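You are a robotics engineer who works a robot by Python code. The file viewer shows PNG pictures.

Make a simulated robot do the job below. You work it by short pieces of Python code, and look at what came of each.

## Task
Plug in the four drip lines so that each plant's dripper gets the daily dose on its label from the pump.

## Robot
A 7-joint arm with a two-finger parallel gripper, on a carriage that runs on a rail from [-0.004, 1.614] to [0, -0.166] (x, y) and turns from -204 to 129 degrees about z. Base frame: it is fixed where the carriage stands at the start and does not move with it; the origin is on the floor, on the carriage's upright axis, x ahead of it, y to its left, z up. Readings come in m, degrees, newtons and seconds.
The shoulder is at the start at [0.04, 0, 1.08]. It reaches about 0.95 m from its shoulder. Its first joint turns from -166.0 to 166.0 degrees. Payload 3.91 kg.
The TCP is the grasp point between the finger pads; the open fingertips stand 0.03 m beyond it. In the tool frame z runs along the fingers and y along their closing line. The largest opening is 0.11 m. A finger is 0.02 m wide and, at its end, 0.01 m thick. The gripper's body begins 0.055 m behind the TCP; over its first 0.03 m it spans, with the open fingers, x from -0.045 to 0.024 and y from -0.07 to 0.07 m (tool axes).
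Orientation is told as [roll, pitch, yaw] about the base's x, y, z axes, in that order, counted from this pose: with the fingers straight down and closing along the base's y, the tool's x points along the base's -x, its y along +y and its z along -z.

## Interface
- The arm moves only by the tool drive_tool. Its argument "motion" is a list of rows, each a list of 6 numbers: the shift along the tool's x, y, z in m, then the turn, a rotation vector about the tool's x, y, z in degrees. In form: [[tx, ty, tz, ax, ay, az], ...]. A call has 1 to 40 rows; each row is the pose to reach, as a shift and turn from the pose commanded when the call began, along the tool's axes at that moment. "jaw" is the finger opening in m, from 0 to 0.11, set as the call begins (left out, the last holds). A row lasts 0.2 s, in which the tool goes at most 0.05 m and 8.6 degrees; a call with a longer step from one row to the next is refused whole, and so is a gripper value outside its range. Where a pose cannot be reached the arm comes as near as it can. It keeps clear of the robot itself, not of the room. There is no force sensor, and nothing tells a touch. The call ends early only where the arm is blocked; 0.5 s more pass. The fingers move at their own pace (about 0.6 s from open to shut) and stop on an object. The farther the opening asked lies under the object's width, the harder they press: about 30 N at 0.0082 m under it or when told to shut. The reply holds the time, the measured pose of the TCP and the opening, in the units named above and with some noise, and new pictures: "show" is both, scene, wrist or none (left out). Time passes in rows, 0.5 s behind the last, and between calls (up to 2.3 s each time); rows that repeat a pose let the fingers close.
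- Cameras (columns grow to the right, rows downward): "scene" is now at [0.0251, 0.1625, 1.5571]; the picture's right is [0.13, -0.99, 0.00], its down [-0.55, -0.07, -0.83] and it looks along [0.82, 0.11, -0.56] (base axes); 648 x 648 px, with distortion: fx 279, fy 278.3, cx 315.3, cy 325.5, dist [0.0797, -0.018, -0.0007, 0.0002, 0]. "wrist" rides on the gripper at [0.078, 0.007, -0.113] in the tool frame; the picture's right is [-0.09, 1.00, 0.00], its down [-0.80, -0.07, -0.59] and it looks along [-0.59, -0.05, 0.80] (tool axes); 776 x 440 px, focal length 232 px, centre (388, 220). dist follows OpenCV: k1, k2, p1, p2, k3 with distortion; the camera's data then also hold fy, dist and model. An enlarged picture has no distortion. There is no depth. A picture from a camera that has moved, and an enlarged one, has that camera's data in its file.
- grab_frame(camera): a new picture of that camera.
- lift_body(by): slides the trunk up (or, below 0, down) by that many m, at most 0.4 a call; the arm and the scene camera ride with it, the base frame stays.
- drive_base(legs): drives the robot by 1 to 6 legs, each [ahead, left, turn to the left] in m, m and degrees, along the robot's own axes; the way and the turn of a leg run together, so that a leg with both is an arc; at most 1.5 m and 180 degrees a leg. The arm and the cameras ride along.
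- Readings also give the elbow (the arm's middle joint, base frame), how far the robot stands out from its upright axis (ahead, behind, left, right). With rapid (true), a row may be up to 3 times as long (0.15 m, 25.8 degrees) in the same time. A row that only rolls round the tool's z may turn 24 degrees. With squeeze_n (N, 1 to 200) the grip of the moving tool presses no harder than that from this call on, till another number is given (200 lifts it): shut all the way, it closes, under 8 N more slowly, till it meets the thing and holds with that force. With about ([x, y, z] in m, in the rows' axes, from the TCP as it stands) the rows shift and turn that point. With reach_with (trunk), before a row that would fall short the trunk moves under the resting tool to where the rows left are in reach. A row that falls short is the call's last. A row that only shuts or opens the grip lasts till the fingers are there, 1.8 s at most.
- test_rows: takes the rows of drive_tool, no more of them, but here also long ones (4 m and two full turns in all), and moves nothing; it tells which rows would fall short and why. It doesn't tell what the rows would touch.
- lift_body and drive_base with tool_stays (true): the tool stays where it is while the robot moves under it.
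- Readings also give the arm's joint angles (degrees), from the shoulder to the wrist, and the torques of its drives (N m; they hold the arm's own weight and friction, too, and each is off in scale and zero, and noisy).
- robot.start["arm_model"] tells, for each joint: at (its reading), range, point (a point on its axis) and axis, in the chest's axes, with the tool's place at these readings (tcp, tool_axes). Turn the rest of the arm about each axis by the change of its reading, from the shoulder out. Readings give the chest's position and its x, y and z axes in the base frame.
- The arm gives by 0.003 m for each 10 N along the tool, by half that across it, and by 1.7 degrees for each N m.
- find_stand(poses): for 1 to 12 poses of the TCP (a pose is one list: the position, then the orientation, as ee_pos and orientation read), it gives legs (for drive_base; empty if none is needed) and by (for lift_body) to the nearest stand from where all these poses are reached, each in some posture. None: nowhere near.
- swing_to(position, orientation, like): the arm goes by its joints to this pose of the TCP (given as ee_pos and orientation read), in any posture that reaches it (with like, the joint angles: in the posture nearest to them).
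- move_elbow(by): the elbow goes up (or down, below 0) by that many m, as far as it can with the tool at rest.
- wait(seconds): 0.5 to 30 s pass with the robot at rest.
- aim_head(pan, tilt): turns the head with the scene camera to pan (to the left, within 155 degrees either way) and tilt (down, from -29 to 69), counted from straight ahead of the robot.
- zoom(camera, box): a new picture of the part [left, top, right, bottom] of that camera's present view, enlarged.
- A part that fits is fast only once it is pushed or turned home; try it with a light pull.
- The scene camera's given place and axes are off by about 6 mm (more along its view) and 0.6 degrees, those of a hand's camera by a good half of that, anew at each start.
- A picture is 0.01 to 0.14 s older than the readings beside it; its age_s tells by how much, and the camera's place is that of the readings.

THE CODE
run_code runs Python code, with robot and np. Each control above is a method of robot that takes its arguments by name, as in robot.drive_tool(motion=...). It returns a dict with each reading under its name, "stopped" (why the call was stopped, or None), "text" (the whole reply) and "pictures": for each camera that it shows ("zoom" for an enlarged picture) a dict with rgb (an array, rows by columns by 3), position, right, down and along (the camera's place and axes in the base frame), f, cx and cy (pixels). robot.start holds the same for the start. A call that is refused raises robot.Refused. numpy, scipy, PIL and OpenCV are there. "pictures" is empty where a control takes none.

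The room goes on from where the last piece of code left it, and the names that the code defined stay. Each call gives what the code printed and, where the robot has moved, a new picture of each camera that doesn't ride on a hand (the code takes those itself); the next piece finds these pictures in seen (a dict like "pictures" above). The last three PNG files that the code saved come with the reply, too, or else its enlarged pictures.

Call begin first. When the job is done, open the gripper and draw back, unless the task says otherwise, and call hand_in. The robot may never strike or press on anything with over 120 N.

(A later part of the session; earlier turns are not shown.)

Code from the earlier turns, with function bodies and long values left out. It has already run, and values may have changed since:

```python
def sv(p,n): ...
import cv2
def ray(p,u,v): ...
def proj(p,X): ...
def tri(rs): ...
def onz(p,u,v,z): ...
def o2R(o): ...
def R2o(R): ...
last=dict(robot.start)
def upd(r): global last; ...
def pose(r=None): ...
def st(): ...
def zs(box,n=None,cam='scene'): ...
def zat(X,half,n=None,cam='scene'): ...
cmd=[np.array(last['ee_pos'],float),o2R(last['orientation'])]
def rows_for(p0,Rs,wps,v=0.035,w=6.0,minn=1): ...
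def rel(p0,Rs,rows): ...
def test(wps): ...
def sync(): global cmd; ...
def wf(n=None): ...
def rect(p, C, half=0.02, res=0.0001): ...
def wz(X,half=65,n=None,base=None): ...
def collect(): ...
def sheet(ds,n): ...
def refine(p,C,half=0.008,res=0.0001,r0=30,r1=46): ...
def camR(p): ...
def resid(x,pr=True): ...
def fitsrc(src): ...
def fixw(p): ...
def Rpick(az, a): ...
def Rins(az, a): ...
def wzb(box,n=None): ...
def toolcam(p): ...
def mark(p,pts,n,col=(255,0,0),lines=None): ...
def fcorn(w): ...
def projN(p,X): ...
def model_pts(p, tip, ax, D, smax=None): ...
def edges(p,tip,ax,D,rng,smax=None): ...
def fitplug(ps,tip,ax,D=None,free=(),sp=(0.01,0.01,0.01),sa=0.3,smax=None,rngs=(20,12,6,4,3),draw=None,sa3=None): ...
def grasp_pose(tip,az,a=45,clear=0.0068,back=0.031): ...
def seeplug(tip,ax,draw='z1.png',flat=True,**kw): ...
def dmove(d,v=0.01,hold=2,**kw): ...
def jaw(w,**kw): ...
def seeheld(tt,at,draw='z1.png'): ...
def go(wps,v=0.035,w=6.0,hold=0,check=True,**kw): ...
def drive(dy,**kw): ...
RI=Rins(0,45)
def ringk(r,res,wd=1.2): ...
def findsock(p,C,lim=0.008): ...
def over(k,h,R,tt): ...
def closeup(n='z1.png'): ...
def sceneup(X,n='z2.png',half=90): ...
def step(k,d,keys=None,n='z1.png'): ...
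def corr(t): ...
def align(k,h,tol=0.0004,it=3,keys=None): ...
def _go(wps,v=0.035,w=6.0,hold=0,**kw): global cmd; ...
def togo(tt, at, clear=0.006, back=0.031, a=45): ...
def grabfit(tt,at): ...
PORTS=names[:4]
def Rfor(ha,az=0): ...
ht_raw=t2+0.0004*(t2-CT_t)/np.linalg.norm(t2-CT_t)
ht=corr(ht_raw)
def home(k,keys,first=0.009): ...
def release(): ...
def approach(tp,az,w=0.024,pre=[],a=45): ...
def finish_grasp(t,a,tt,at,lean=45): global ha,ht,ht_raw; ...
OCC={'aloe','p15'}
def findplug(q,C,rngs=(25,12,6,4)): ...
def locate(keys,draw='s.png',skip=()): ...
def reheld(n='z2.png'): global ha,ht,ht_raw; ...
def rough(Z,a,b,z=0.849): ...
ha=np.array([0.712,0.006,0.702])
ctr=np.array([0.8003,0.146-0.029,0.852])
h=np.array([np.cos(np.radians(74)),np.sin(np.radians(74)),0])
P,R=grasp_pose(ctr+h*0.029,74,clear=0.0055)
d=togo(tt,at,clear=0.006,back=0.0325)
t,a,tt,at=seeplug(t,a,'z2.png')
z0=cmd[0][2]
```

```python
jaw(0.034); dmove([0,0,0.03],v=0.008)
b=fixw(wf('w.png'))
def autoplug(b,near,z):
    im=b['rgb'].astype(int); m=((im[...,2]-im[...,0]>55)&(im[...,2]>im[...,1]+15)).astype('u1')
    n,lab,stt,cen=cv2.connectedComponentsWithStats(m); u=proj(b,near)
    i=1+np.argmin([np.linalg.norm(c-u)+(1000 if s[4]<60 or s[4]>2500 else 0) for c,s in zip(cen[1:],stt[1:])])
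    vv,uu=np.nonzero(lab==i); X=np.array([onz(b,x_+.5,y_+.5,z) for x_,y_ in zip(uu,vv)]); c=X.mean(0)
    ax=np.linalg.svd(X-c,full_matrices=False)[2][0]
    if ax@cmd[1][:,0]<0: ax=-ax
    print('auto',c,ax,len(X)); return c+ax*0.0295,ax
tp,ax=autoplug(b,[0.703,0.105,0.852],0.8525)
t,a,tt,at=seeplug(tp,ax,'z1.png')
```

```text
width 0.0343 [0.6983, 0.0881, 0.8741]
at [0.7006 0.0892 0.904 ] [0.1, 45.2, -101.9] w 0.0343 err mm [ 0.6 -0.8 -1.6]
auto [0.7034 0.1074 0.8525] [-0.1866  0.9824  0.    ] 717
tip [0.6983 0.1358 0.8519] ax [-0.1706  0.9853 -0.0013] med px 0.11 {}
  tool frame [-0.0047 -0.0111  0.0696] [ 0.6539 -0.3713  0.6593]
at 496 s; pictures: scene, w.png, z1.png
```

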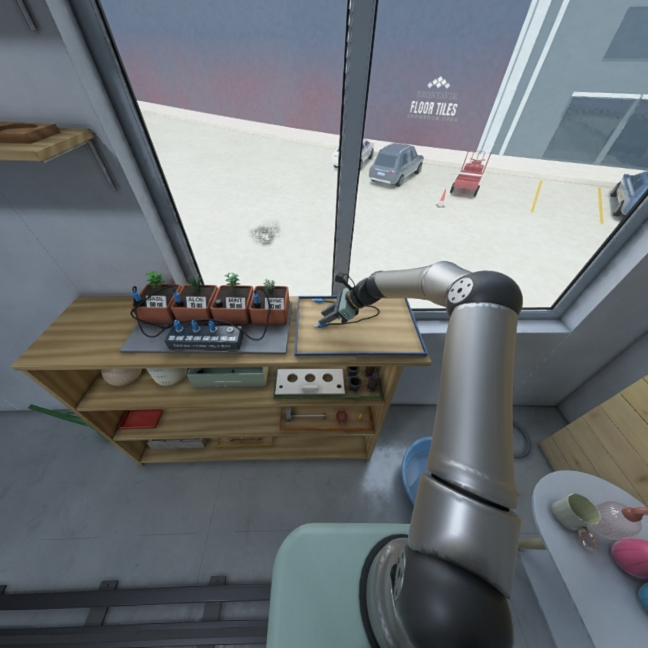

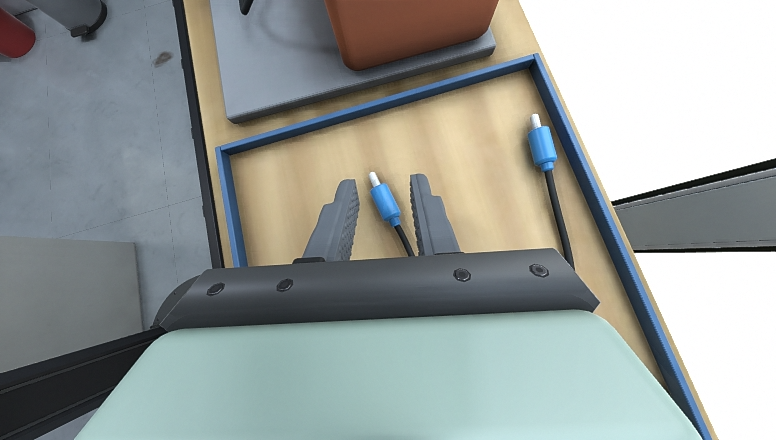

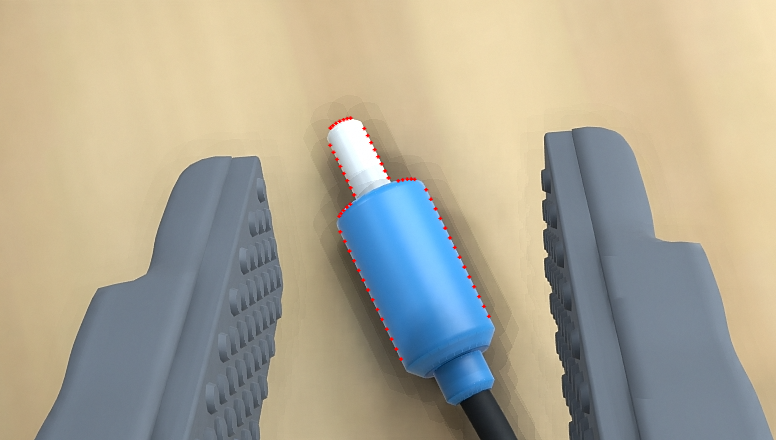

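```python
t,a,tt,at=approach(t,np.degrees(np.arctan2(a[1],a[0])),w=0.026); st(); assert abs(t[2]-0.852)<0.004
finish_grasp(t,a,tt,at)
go([(cmd[0]+[-0.005,0,0.03],cmd[1]),([0.56,0.06,0.94],Rpick(90,45)),([0.50,0.04,1.06],Rpick(90,45))],v=0.015,w=4,hold=1)
drive(0.27,tool_stays=True)
go([([0.55,0.06,1.20],Rpick(90,30))],v=0.015,w=4,hold=2)
Z=zat([0.62,0.05,1.0],100,'z3.png')
```

```text
at [0.7047 0.09   0.8943] [0.2, 45.1, -80.2] w 0.0264 err mm [-1.4 -0.8  0.3]
tip [0.6966 0.1367 0.8529] ax [-0.1724  0.985  -0.0014] med px 0.11 {}
  tool frame [0.0042 0.0004 0.0621] [ 0.7051 -0.0042  0.7091]
{'time_s': 497.9, 'ee_pos': [0.7047, 0.09, 0.8943], 'orientation': [0.2, 45.1, -80.2], 'width': 0.0264, 'joint angles': [17.0, 70.3, 32.3, 55.3, 14.8, 68.9, 71.4], 'joint torques': [1.31, -25.64, 3.74, -6.43, 0.82, 0.06, 0.03], 'elbow': [0.3994, -0.1049, 1.1753], 'robot x, y, heading': [0.0014, -0.0162, -0.1], 'chest position': [-0.0001, -0.0171, 1.0783]}
down [ 0.0003  0.0013 -0.0188]
at [0.705  0.0907 0.8739] [0.2, 45.1, -80.2] w 0.0264 err mm [-1.3 -1.5 -1.3]
tip [0.6971 0.1363 0.8514] ax [-0.1731  0.9849 -0.0024] med px 0.11 {}
  tool frame [ 0.0169 -0.0001  0.0483] [ 0.7047 -0.0046  0.7095]
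left [-0.      0.0005 -0.    ] [1.17, -25.61, 3.96, -6.2, 0.8, 0.14, 0.01]
width 0.0137 [0.705, 0.0907, 0.8739]
tip [0.0171 0.0005 0.0483] ax [0.7073 0.0084 0.7069] med px 0.13 {}
  lean 44.99 side 0.48
raw tip [0.017  0.0005 0.0484] held fit [0.0171 0.0005 0.0483]
at [0.4976 0.0403 1.0589] [0.1, 45.0, -89.8] w 0.0137 err mm [-2.4  0.3 -1.1]
[-0.0005, 0.2524, -0.1] [0.4986, 0.0383, 1.0602]
at [0.5507 0.0615 1.1993] [-0.1, 30.2, -90.0] w 0.0137 err mm [ 0.7  1.5 -0.7]
at 514 s; pictures: scene, z2.png, z1.png, z3.png
```

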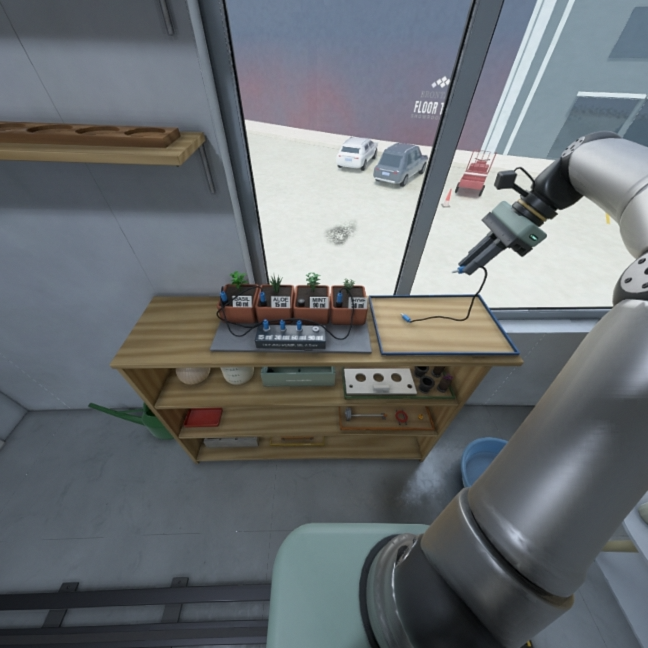

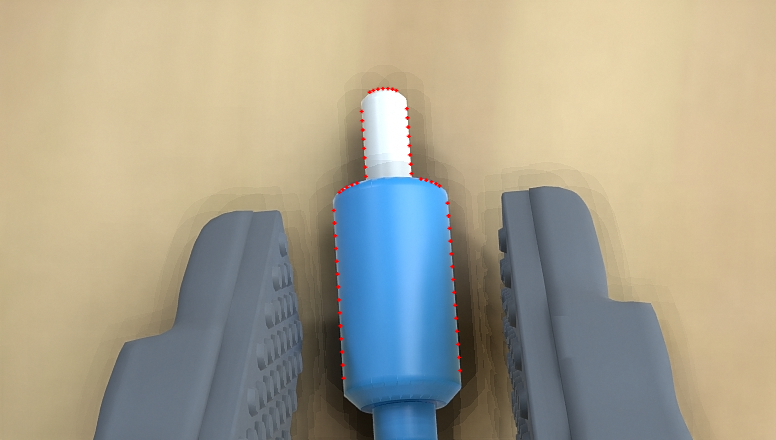

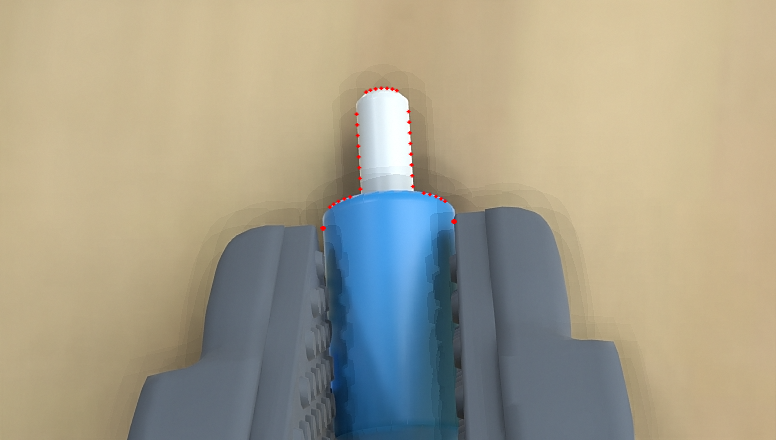

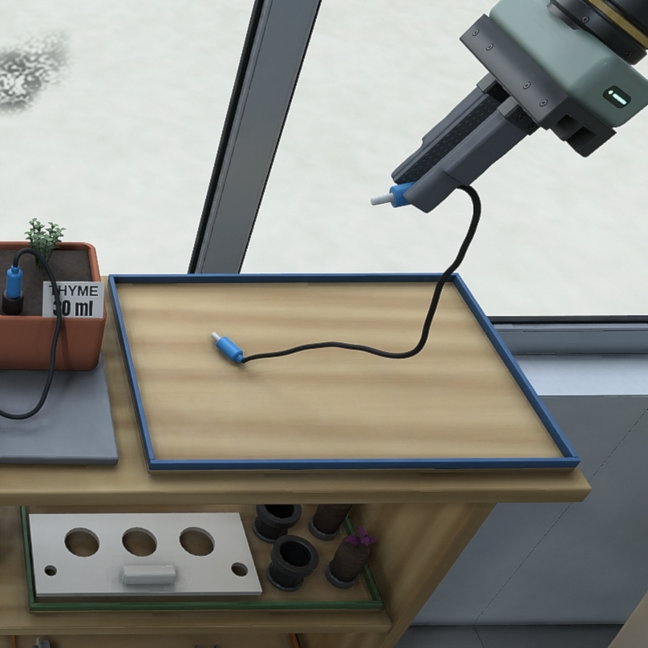

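```python
go([([0.60,0.07,1.30],Rpick(80,25)),([0.58,0.05,1.36],RI)],v=0.012,w=4,hold=10)
go([([0.585,0.01,1.31],RI)],v=0.008,hold=10)
go([([0.585,0.01,1.265],RI),([0.585,0.07,1.225],RI),([0.585,0.15,1.165],RI),([0.60,0.27,1.07],RI)],v=0.01,hold=2)
Z=zat([0.66,0.16,0.94],80,'z2.png')
drive(0.42,tool_stays=True)
RJ=Rfor(ha)
go([(over('p90',0.06,RJ,ht),RJ),(over('p90',0.014,RJ,ht),RJ)],v=0.01,hold=3)
Z=zat([0.66,0.22,0.9],70,'z1.png'); p=wf('w.png')
```

```text
at [0.5802 0.051  1.3586] [-0.1, -44.7, 0.0] w 0.0137 err mm [ 0.2  1.  -1.4]
at [0.5851 0.0099 1.3087] [-0.1, -44.7, 0.0] w 0.0137 err mm [ 0.1 -0.1 -1.3]
at [0.6006 0.2699 1.0701] [-0.1, -44.7, 0.0] w 0.0137 err mm [ 0.6 -0.1  0.1]
[-0.0026, 0.6739, -0.2] [0.5992, 0.2741, 1.0689]
at [0.6218 0.3978 0.9569] [-0.8, -44.8, 0.5] w 0.0137 err mm [ 1.  -1.1  0.2]
at 554 s; pictures: scene, z2.png, z1.png, w.png
```

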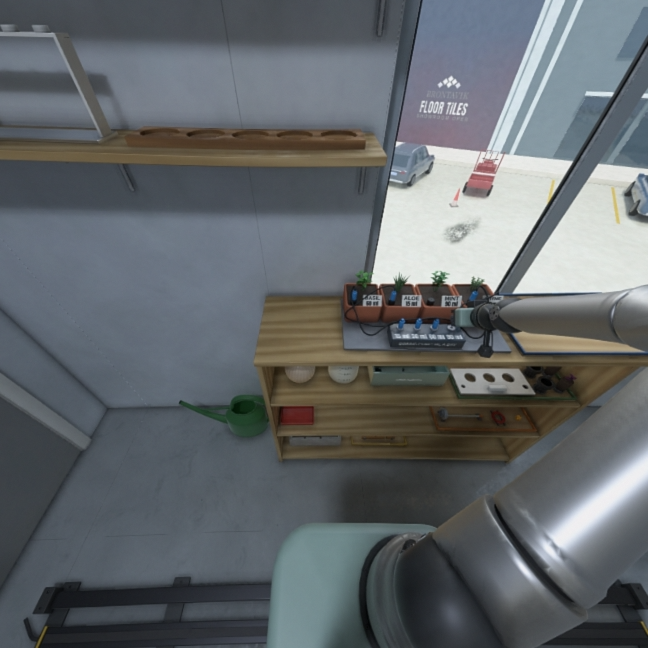

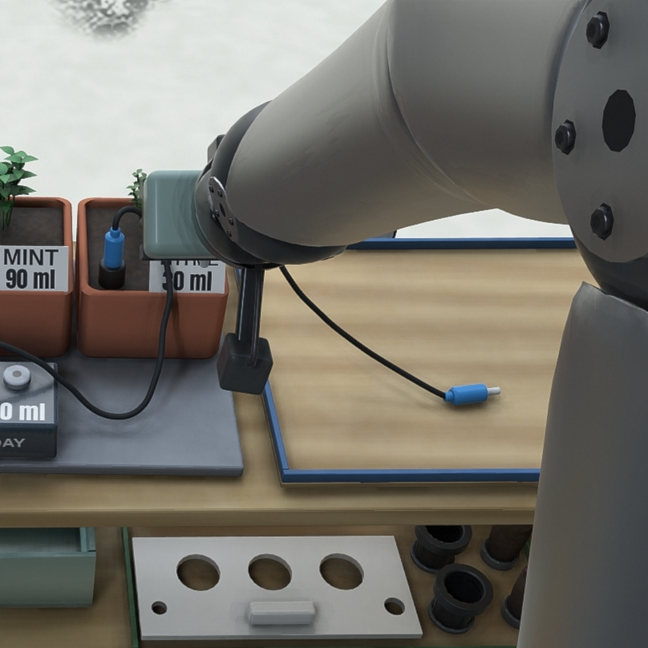

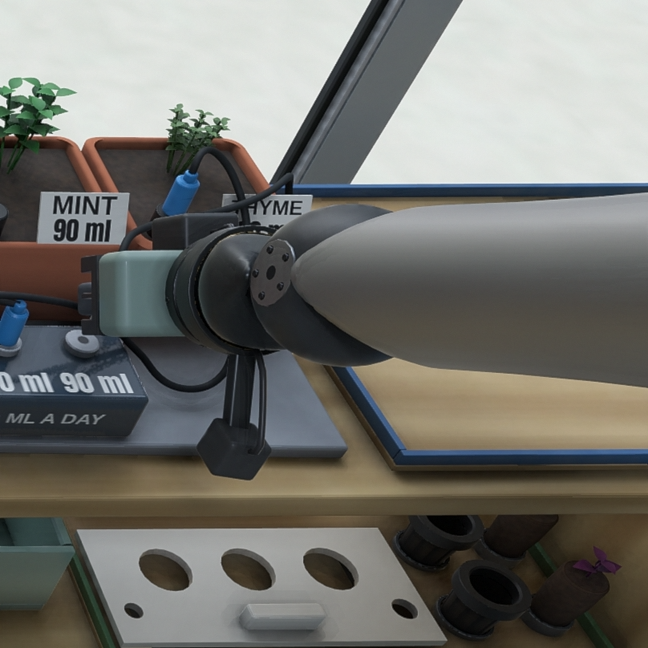

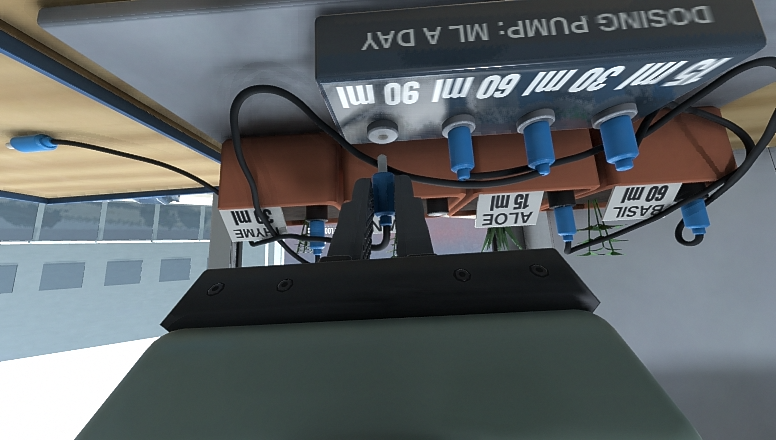

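```python
keep=(ht_raw.copy(),ha.copy()); reheld(); print(keep[0],ht_raw)
e=align('p90',0.004,keys=PORTS,tol=0.0004)
K=['p60','p30','p15']
step('p90',[-e[0]*0.7,-e[1]*0.7,-0.008-e[2]],keys=K);
```

```text
tip [0.0174 0.0005 0.048 ] ax [0.7107 0.0032 0.7035] med px 0.11 {}
  lean 44.71 side 0.18
[0.017  0.0005 0.0484] [0.0172 0.0004 0.0485]
locate: res {'p90': 0.0, 'p60': 0.4, 'p30': 0.8, 'p15': 0.3} TCP [0.6205 0.3977 0.9567] vs read mm [-1.3 -0.1 -0.2] rot [ 0.01  0.   -0.  ]
   e mm [-0.37 -1.42  9.86] pin [-0.0035 -0.0071 -1.    ]
at [0.6232 0.4005 0.9486] [-0.6, -44.8, 0.5] w 0.0137 err mm [2.  0.2 1.8]
locate: res {'p90': 0.1, 'p60': 0.2, 'p30': 0.7, 'p15': 0.5} TCP [0.6216 0.3994 0.9471] vs read mm [-1.6 -1.1 -1.5] rot [ 0.    0.01 -0.02]
   e mm [0.63 0.45 0.25] pin [-0.0046 -0.0053 -1.    ]
at [0.6214 0.3992 0.9474] [-0.8, -44.7, 0.5] w 0.0137 err mm [ 0.8 -0.7  0.9]
locate: res {'p90': 0.0, 'p60': 0.5, 'p30': 0.6, 'p15': 0.3} TCP [0.6206 0.3996 0.9472] vs read mm [-0.8  0.4 -0.2] rot [ 0.01 -0.   -0.  ]
   e mm [-0.34  0.58  0.36] pin [-0.0054 -0.0068 -1.    ]
at [0.6203 0.3989 0.9462] [-0.7, -44.9, 0.6] w 0.0137 err mm [-0.6 -0.4  0. ]
at [0.6204 0.3985 0.9399] [-0.5, -45.0, 0.4] w 0.0137 err mm [-0.7 -0.4  2.1]
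locate: res {'p60': 0.2, 'p30': 0.6, 'p15': 0.4} TCP [0.6203 0.3988 0.9393] vs read mm [-0.1  0.3 -0.6] rot [-0.    0.   -0.01]
tip-socket mm [-0.4 -0.1 -3.5] tq [2.85, -17.64, 2.69, -6.09, -0.02, -0.74, -0.05]
at 564 s; pictures: scene, z2.png, s.png, z1.png
```

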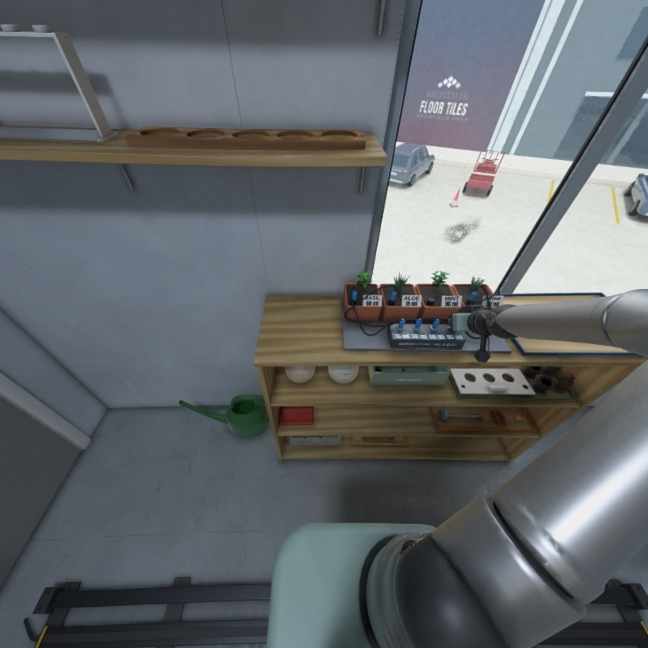

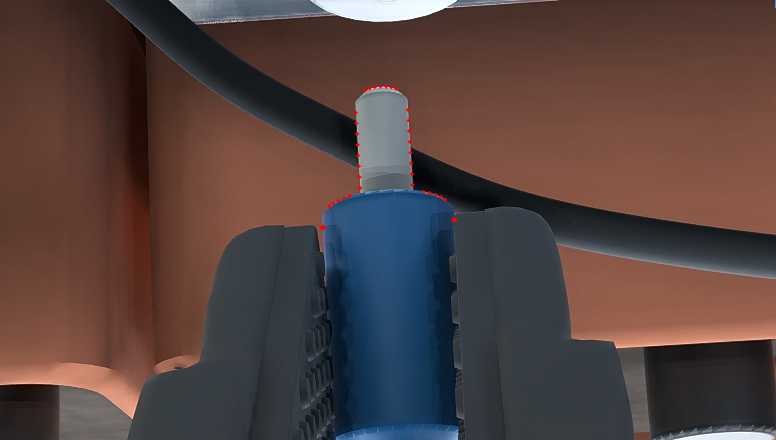

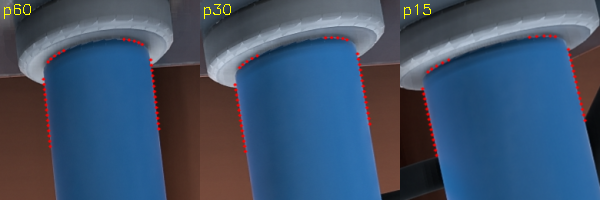

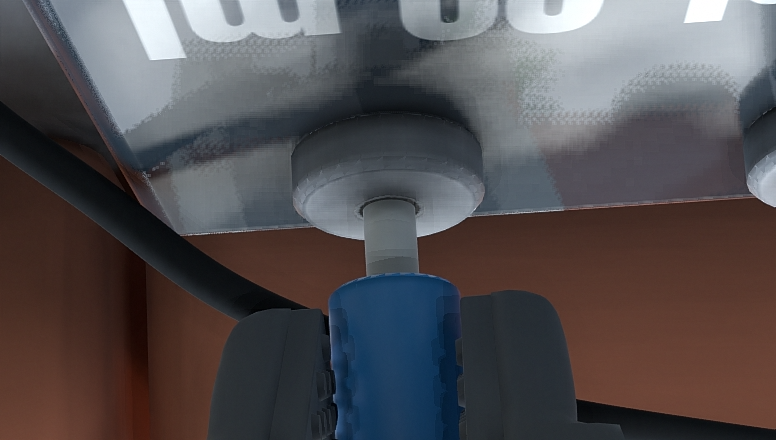

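```python
z,lag=home('p90',K)
step('p90',[0,0,lag+0.002],keys=K,n='z2.png');
```

```text
at [0.6212 0.3997 0.9345] [-0.6, -45.2, 0.5] w 0.0137 err mm [0.1 0.8 5.7]
locate: res {'p60': 0.3, 'p30': 0.7, 'p15': 0.2} TCP [0.62   0.3989 0.9337] vs read mm [-1.2 -0.8 -0.8] rot [-0.  0. -0.]
tip-socket mm [-0.6 -0.1 -9. ] tq [2.44, -15.75, 1.28, -4.68, -0.01, 0.03, 0.0]
at [0.6204 0.3992 0.9305] [-0.7, -45.3, 0.5] w 0.0137 err mm [-0.7  0.3  4.7]
locate: res {'p60': 0.3, 'p30': 0.8, 'p15': 0.3} TCP [0.6201 0.3988 0.931 ] vs read mm [-0.3 -0.4  0.5] rot [-0.    0.   -0.01]
tip-socket mm [ -0.4  -0.1 -11.7] tq [1.72, -15.02, 0.92, -4.84, 0.0, 0.14, -0.02]
   lag 5.2
at [0.6215 0.4001 0.9291] [-0.6, -45.3, 0.7] w 0.0137 err mm [0.4 1.2 6.3]
locate: res {'p60': 0.3, 'p30': 1.0, 'p15': 0.3} TCP [0.6204 0.3989 0.9285] vs read mm [-1.1 -1.2 -0.6] rot [-0.    0.   -0.01]
tip-socket mm [ -0.    0.  -14.1] tq [2.5, -13.78, 0.61, -3.61, -0.04, 0.54, -0.05]
   lag 5.7
at [0.6213 0.4001 0.929 ] [-0.8, -45.8, 0.6] w 0.0137 err mm [0.2 1.2 9.2]
locate: res {'p60': 0.3, 'p30': 0.8, 'p15': 0.3} TCP [0.6199 0.3989 0.9285] vs read mm [-1.4 -1.2 -0.5] rot [-0.    0.   -0.01]
tip-socket mm [ -0.3  -0.1 -14. ] tq [2.28, -11.38, -0.92, -2.12, -0.04, 1.22, -0.07]
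   lag 8.7
at [0.6207 0.3989 0.9292] [-0.3, -44.5, 0.3] w 0.0137 err mm [-0.4  0.  -1.3]
locate: res {'p60': 0.2, 'p30': 0.7, 'p15': 0.4} TCP [0.6207 0.3987 0.9289] vs read mm [ 0.  -0.2 -0.3] rot [-0.    0.   -0.01]
tip-socket mm [ -0.4  -0.  -14. ] tq [2.17, -21.97, 4.81, -9.03, 0.02, -1.94, -0.05]
at 573 s; pictures: scene, z1.png, s.png, z2.png
```

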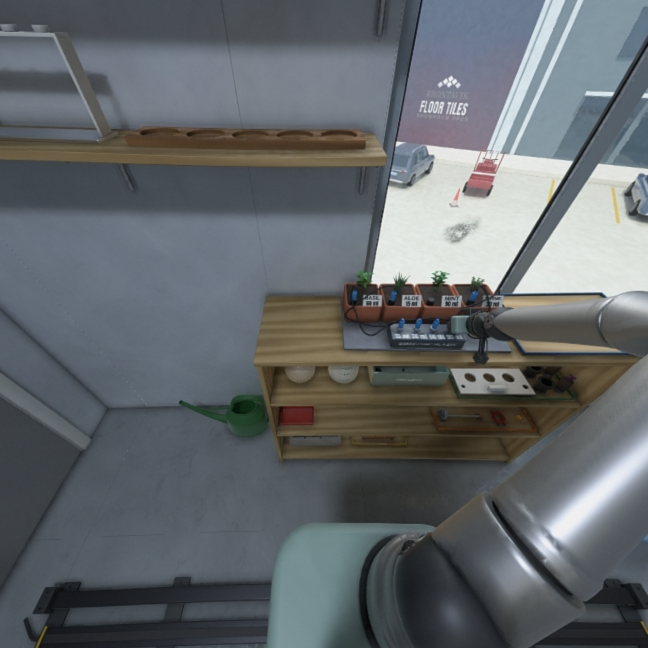

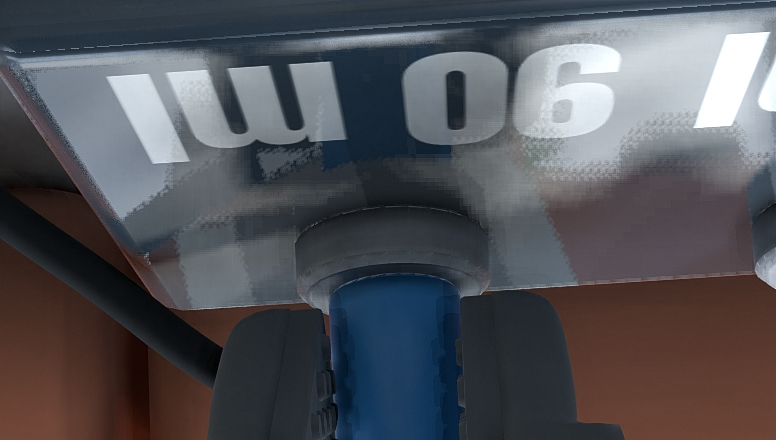

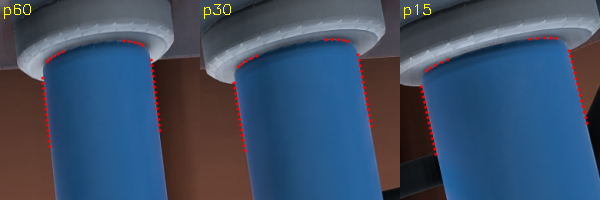

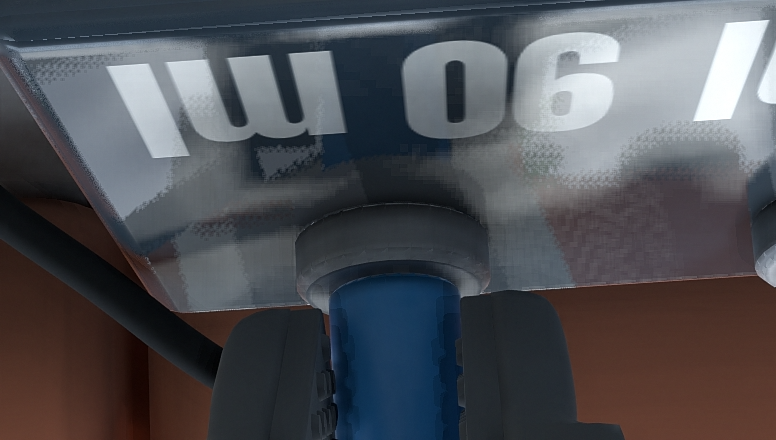

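```python
OCC.add('p90'); release(); p=wf('w.png')
go([([0.50,0.38,1.12],Rins(0,60))],hold=1)
drive(-0.42)
Z=zat([0.68,0.22,0.90],70,'z1.png')
```

```text
at [0.6206 0.3989 0.9292] [-0.5, -44.5, 0.4] w 0.0137 err mm [-0.5  0.   1.7]
width 0.0218 [0.6221, 0.3978, 0.929]
at [0.5287 0.3991 0.982 ] [-0.6, -44.8, 0.5] w 0.0218 err mm [-0.8 -0.5  1.9]
at [0.5014 0.38   1.1208] [-0.1, -29.9, -0.2] w 0.0218 err mm [1.4 0.  0.8]
[0.0013, 0.2598, -0.3] [0.5039, -0.0361, 1.1208]
at 582 s; pictures: scene, w.png, z1.png
```

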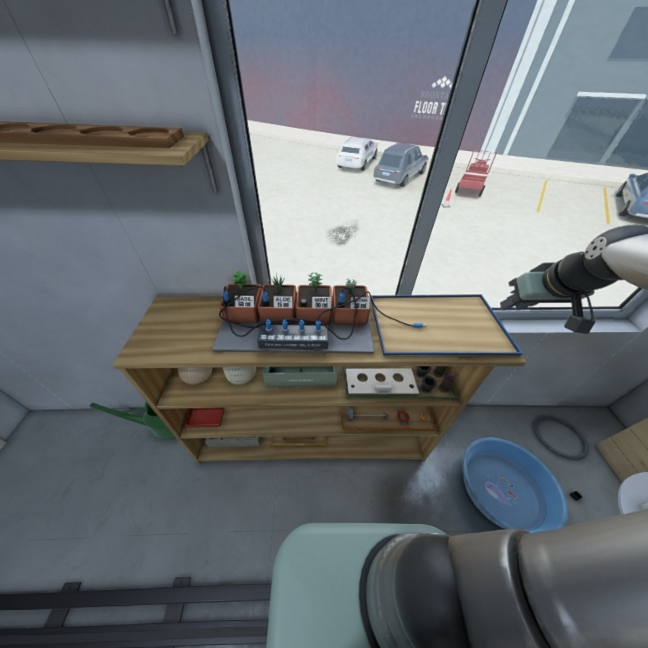

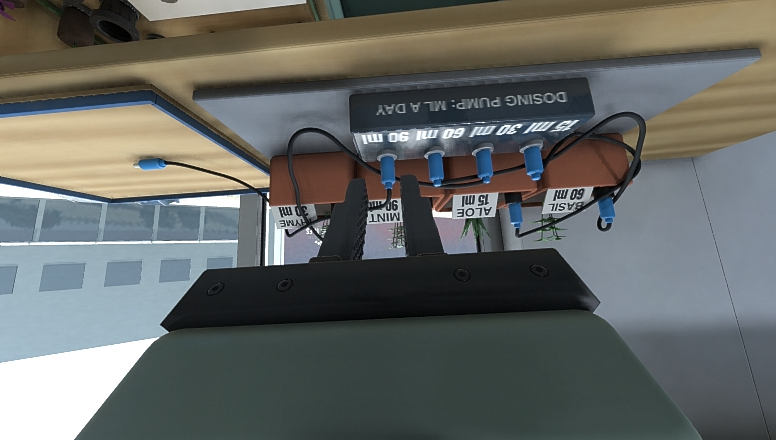

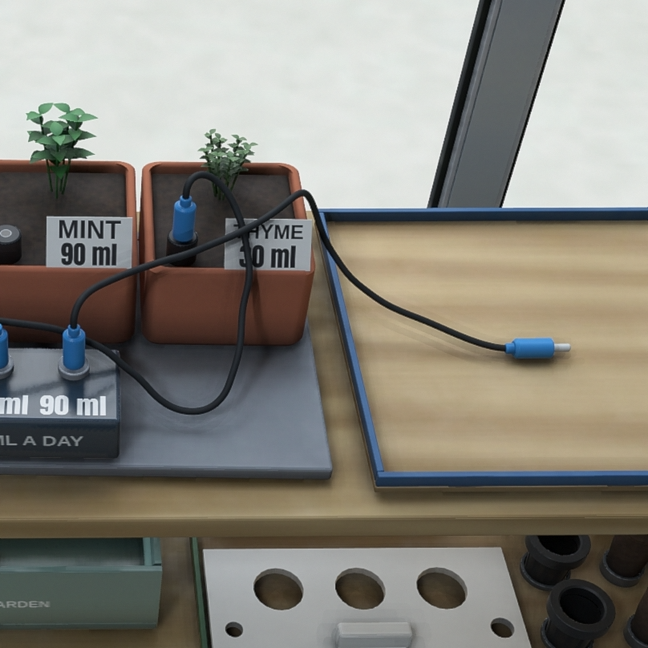

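```python
tp,ax,az=rough(Z,(570,347),(505,349),0.853)
P,R=grasp_pose(tp,az,a=10,clear=0.006,back=0.036)
go([([0.60,0.03,1.06],Rpick(-135,-10)),(P+[0,0,0.10],R),(P+[0,0,0.05],R)],v=0.03,w=6,hold=3,jaw=0.04); st()
b=fixw(wf('w.png')); tp,ax=autoplug(b,tp-ax*0.03,0.8525)
t,a,tt,at=seeplug(tp,ax,'z2.png')
```

```text
[0.7048 0.0289 0.853 ] [0.7028 0.0781 0.853 ] -87.6264164389179 0.049258356760087385
at [0.7015 0.06   0.9291] [-0.2, 9.8, 92.4] w 0.0404 err mm [-2.  -0.2  0.8]
{'time_s': 587.1, 'ee_pos': [0.7015, 0.06, 0.9291], 'orientation': [-0.2, 9.8, 92.4], 'width': 0.0404, 'joint angles': [37.2, 68.1, 55.6, 58.5, -62.3, 76.7, -80.7], 'joint torques': [1.19, -24.77, 5.23, -4.98, -0.18, -0.2, 0.05], 'elbow': [0.3467, 0.0663, 1.1993], 'robot x, y, heading': [0.0014, 0.2593, -0.3], 'chest position': [-0.0006, 0.2617, 1.0771]}
auto [0.6973 0.0607 0.8525] [ 0.019  -0.9998 -0.    ] 591
tip [0.6975 0.0311 0.8516] ax [ 0.0103 -0.9999 -0.0003] med px 0.1 {}
  tool frame [0.0156 0.0052 0.081 ] [0.9849 0.0325 0.17  ]
at 587 s; pictures: scene, w.png, z2.png
```

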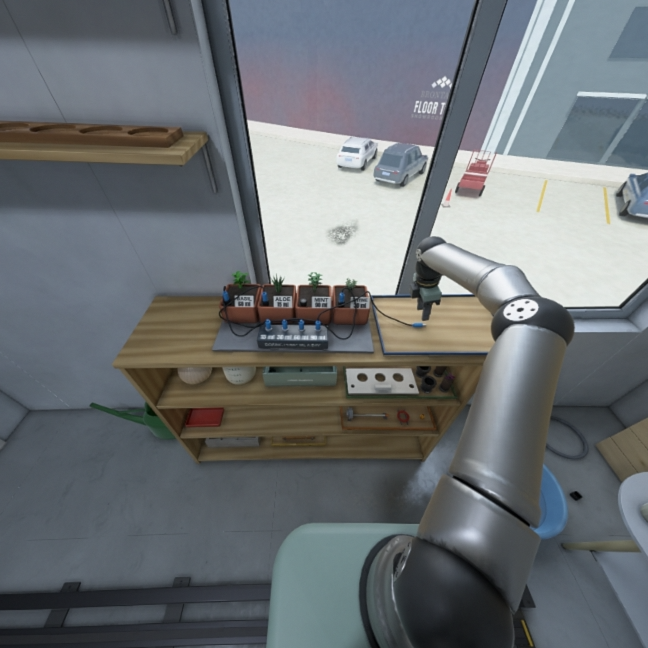

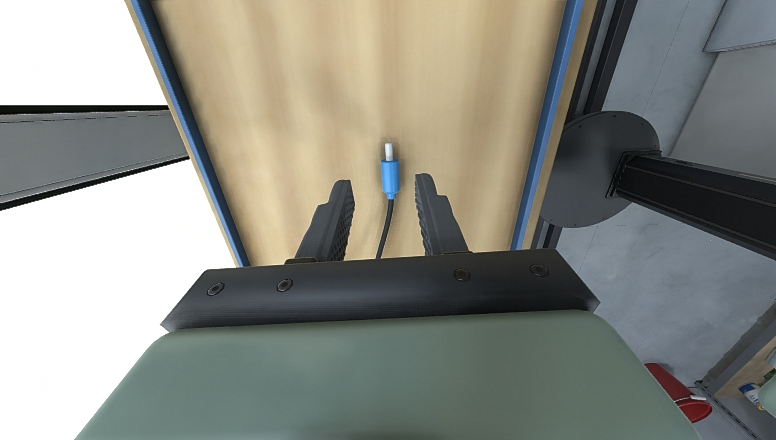

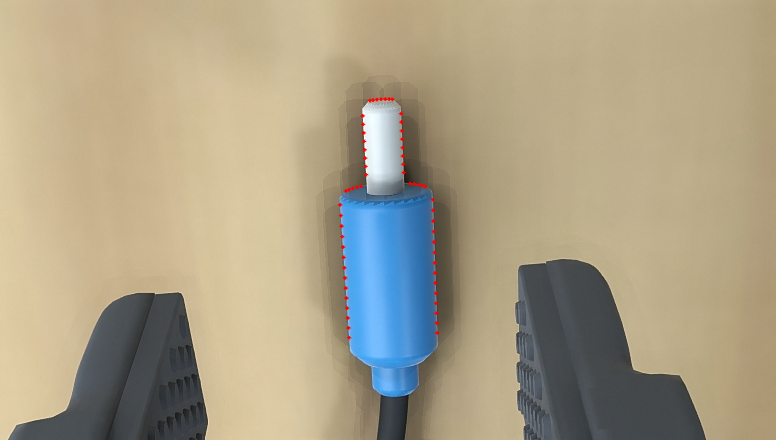

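```python
d=togo(tt,at,clear=0.005,back=0.036,a=10); print(d)
dmove(d,v=0.008); jaw(0.0)
z0=cmd[0][2]
go([(cmd[0]+[0,0,0.006],cmd[1]),([0.62,0.06,z0+0.006],Rpick(-90,10)),([0.62,0.06,z0],Rpick(-90,10))],v=0.008,w=4,hold=2)
jaw(0.028); dmove([0,0,0.05],v=0.012)
b=fixw(wf('w.png')); Z=zat([0.68,0.22,0.90],70,'z1.png')
tp,ax=autoplug(b,[0.62,0.06,0.8525],0.8525); t,a,tt,at=seeplug(tp,ax,'z2.png')
```

```text
[-0.0041  0.0018 -0.051 ]
at [0.698  0.0611 0.879 ] [-0.2, 9.8, 92.4] w 0.0404 err mm [-1.4 -0.9  1.7]
width 0.0135 [0.6981, 0.0612, 0.879]
at [0.6183 0.0594 0.8785] [-0.1, 10.0, 90.1] w 0.0134 err mm [-1.7 -0.6  1.2]
width 0.0285 [0.6191, 0.0593, 0.8762]
at [0.6196 0.0599 0.9273] [-0.1, 10.0, 90.1] w 0.0285 err mm [-0.4 -0.1 -0. ]
auto [0.622  0.059  0.8525] [-0.1489 -0.9889 -0.    ] 605
tip [0.6172 0.0297 0.8518] ax [-0.1542 -0.988  -0.0002] med px 0.09 {}
  tool frame [0.017  0.0019 0.0792] [0.9727 0.1568 0.1712]
at 595 s; pictures: scene, w.png, z1.png, z2.png
```

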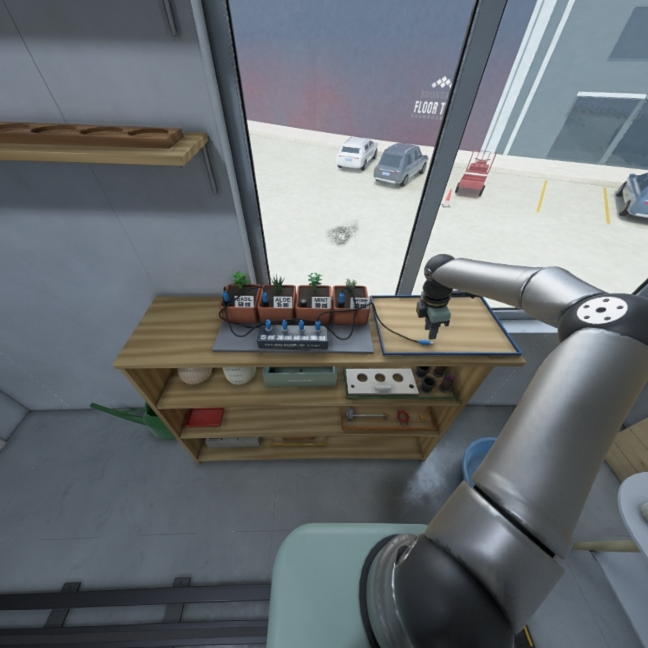

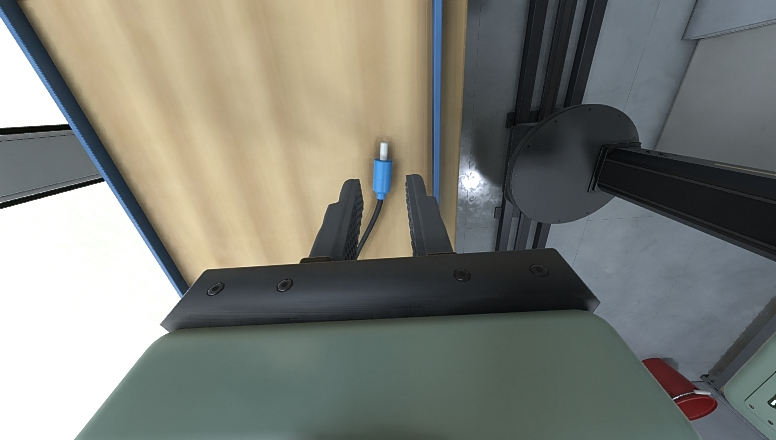

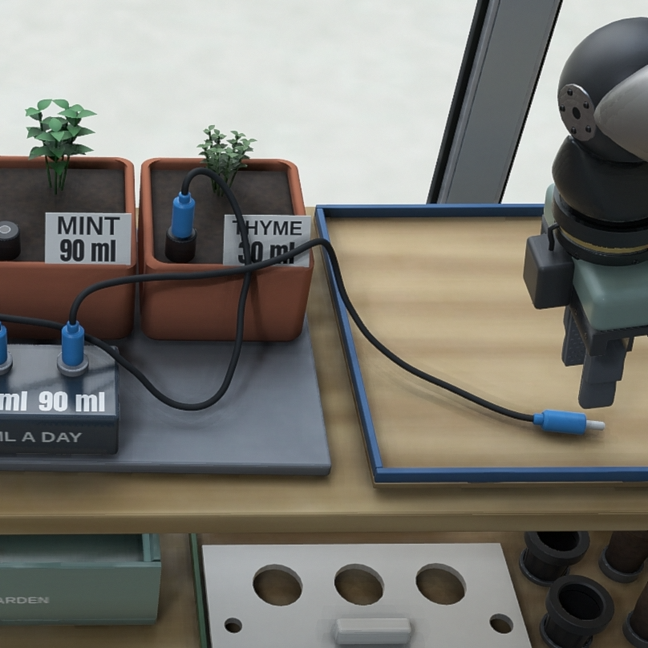

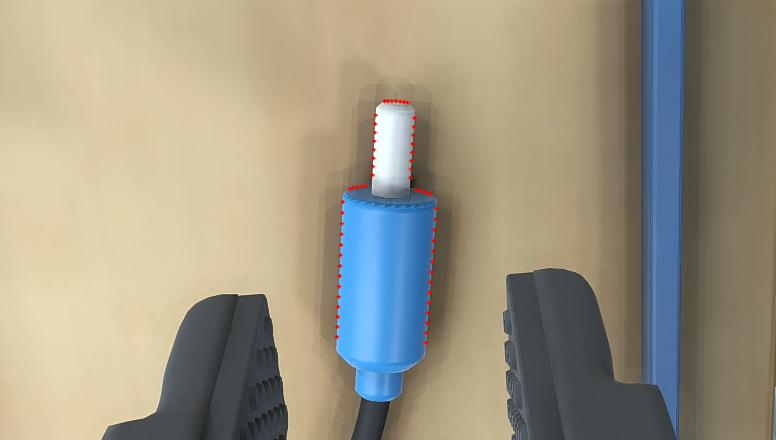

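```python
t,a,tt,at=approach(t,np.degrees(np.arctan2(a[1],a[0])),w=0.026); st(); assert abs(t[2]-0.852)<0.004
finish_grasp(t,a,tt,at)
RJ=Rfor(ha)
go([(cmd[0]+[0,0,0.03],cmd[1]),([0.58,0.11,1.02],cmd[1]),([0.54,0.18,1.10],Rpick(-120,-5)),([0.54,0.26,1.12],RJ)],v=0.015,w=4,hold=2)
drive(0.3,tool_stays=True)
Z=zat([0.66,0.33,1.0],65,'z3.png'); st()
```

```text
at [0.6239 0.0739 0.8944] [-0.3, 44.9, 81.0] w 0.0255 err mm [-0.4 -0.9  0.5]
tip [0.6165 0.0278 0.8521] ax [-0.1529 -0.9882 -0.001 ] med px 0.12 {}
  tool frame [ 0.0035 -0.0005  0.0624] [0.7069 0.0011 0.7073]
{'time_s': 597.2, 'ee_pos': [0.6239, 0.0739, 0.8944], 'orientation': [-0.3, 44.9, 81.0], 'width': 0.0255, 'joint angles': [27.7, 61.0, 39.0, 82.1, -80.8, 82.6, -42.3], 'joint torques': [1.46, -22.9, 3.9, -5.16, -0.5, 0.44, -0.02], 'elbow': [0.3564, 0.1189, 1.2354], 'robot x, y, heading': [0.0014, 0.2593, -0.3], 'chest position': [0.0, 0.2612, 1.0792]}
down [ 0.0004 -0.001  -0.0196]
at [0.6246 0.074  0.8751] [-0.2, 44.9, 81.1] w 0.0255 err mm [-0.1  0.2  0.8]
tip [0.6174 0.0289 0.8522] ax [-0.1516 -0.9884 -0.0026] med px 0.15 {}
  tool frame [0.0164 0.0001 0.0476] [ 0.7064 -0.0005  0.7078]
left [-0.0001  0.0004  0.    ] [1.32, -23.22, 4.02, -5.16, -0.55, 0.49, -0.02]
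width 0.0135 [0.6245, 0.0741, 0.8754]
tip [0.0147 0.0008 0.0536] ax [0.7208 0.0395 0.692 ] med px 0.13 {}
  lean 43.83 side 2.27
raw tip [0.0168 0.0011 0.048 ] held fit [0.0147 0.0008 0.0536]
at [0.5381 0.2585 1.1206] [-3.0, -45.0, 2.4] w 0.0135 err mm [-1.9 -1.5  0.6]
[-0.0007, 0.559, -0.0] [0.5366, 0.2587, 1.1216]
{'time_s': 615.9, 'ee_pos': [0.5366, 0.2587, 1.1216], 'orientation': [-3.1, -44.9, 2.5], 'width': 0.0135, 'joint angles': [93.3, 33.1, 71.0, 107.7, -19.9, 20.7, -22.3], 'joint torques': [1.31, -12.25, 5.14, -7.38, 0.17, -0.98, -0.03], 'elbow': [0.0615, 0.3403, 1.3893], 'robot x, y, heading': [-0.0007, 0.559, -0.0], 'chest position': [-0.0017, 0.5591, 1.0783]}
at 616 s; pictures: scene, z2.png, z1.png, z3.png
```

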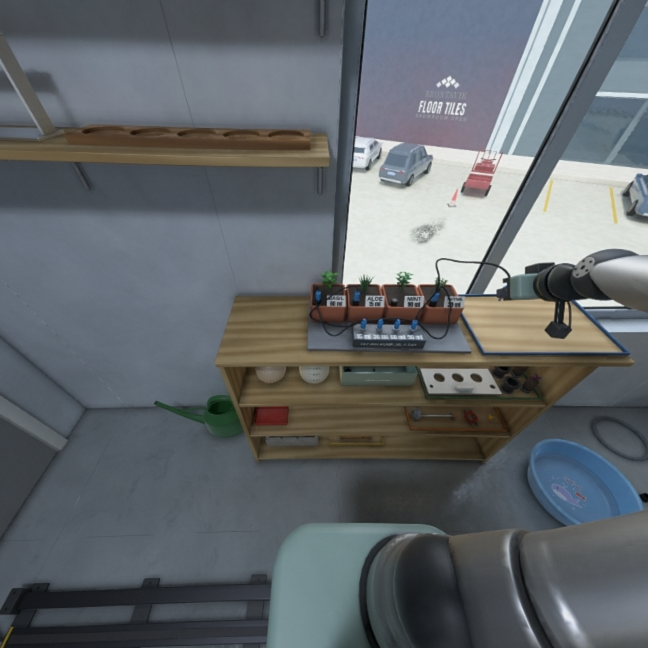

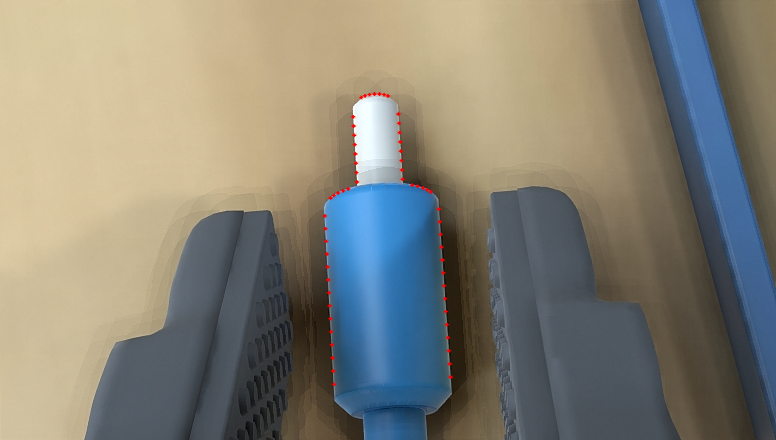

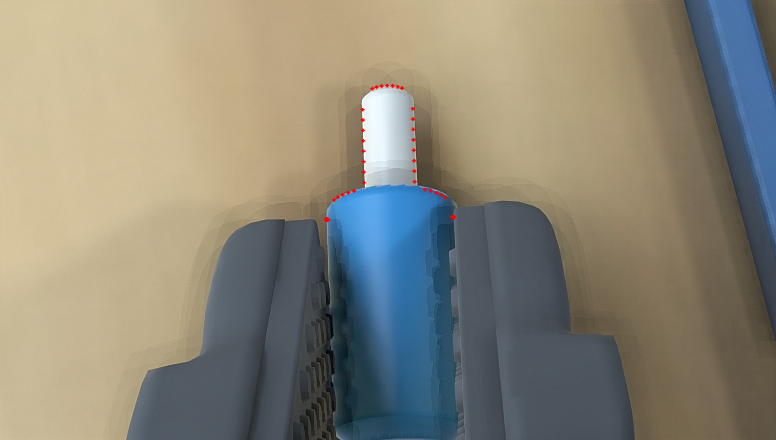

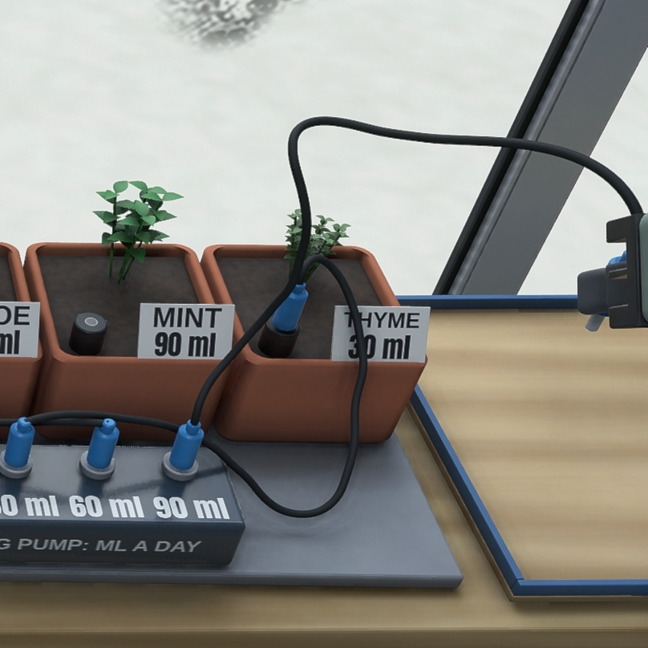

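```python
go([([0.56,0.36,1.22],RJ),([0.62,0.47,1.22],RJ)],v=0.012,hold=2)
drive(0.28,tool_stays=True)
Z=zat([0.66,0.42,1.08],70,'z1.png')
go([([0.68,0.47,1.12],RJ)],v=0.01,hold=2)
Z=zat([0.66,0.42,1.02],70,'z2.png'); p=wf('w.png')
```

```text
at [0.6216 0.4703 1.2193] [-3.2, -45.0, 2.1] w 0.0135 err mm [ 1.6  0.3 -0.7]
[-0.0013, 0.8405, -0.3] [0.6209, 0.4692, 1.2183]
at [0.6822 0.4703 1.1191] [-3.2, -45.0, 2.1] w 0.0135 err mm [ 2.2  0.3 -0.9]
at 630 s; pictures: scene, z1.png, z2.png, w.png
```

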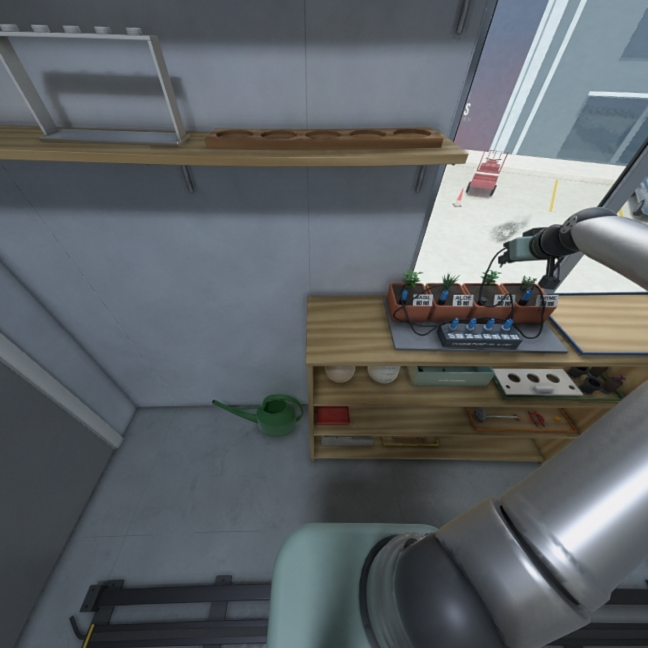

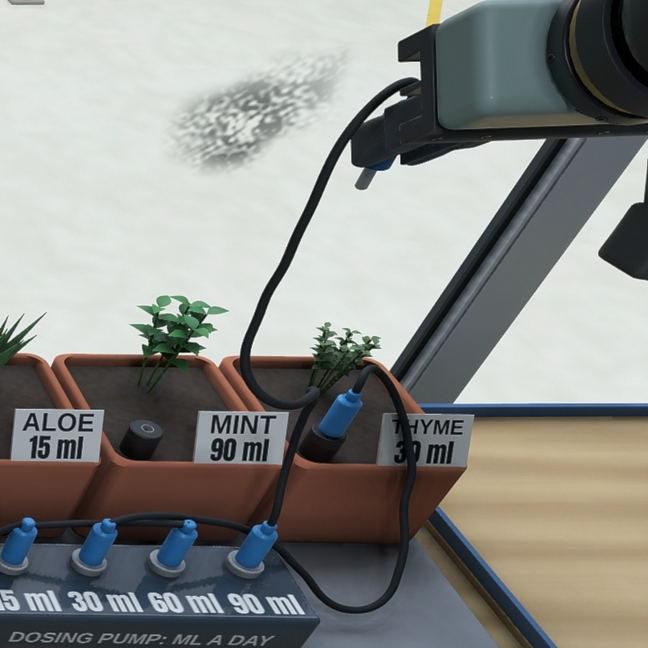

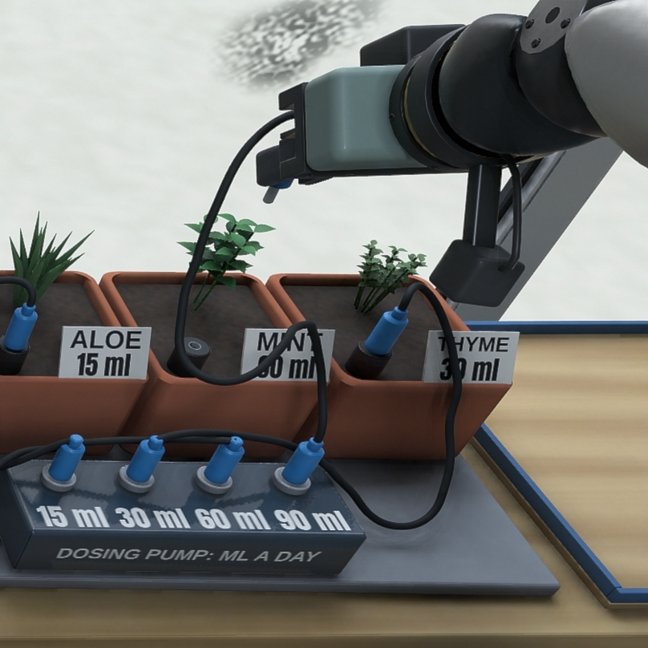

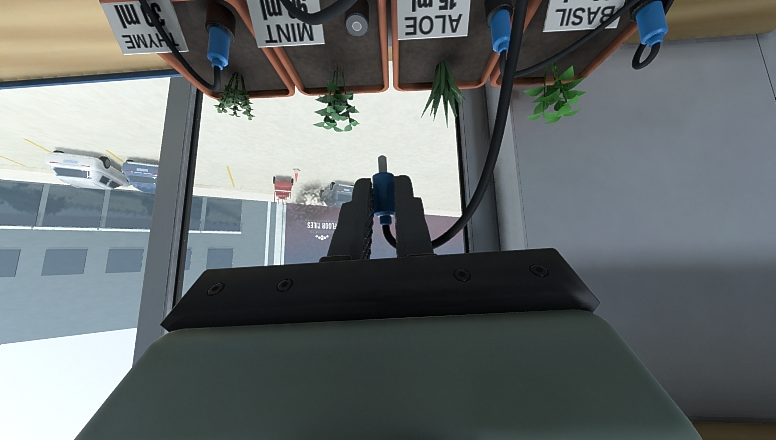

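```python
keep=(ht_raw.copy(),ha.copy())
go([(over('mint',0.07,RJ,ht),RJ)],v=0.008,hold=2)
Z=zat([0.66,0.42,0.98],60,'z1.png')
go([(over('mint',0.02,RJ,ht),RJ)],v=0.008,hold=3)
Z=zat([0.66,0.42,0.98],60,'z1.png'); p=wf('w.png')
t2,a2=seeheld(ht_raw,ha,'z2.png')
```

```text
at [0.7085 0.4457 1.0555] [-3.2, -45.0, 2.1] w 0.0135 err mm [ 0.3 -1.2  1.3]
at [0.7079 0.446  1.005 ] [-3.2, -45.1, 2.6] w 0.0135 err mm [-0.3 -0.9  0.8]
tip [0.016  0.0005 0.0503] ax [0.7013 0.0099 0.7128] med px 0.13 {}
  lean 45.46 side 0.57
at 635 s; pictures: scene, z1.png, w.png, z2.png
```

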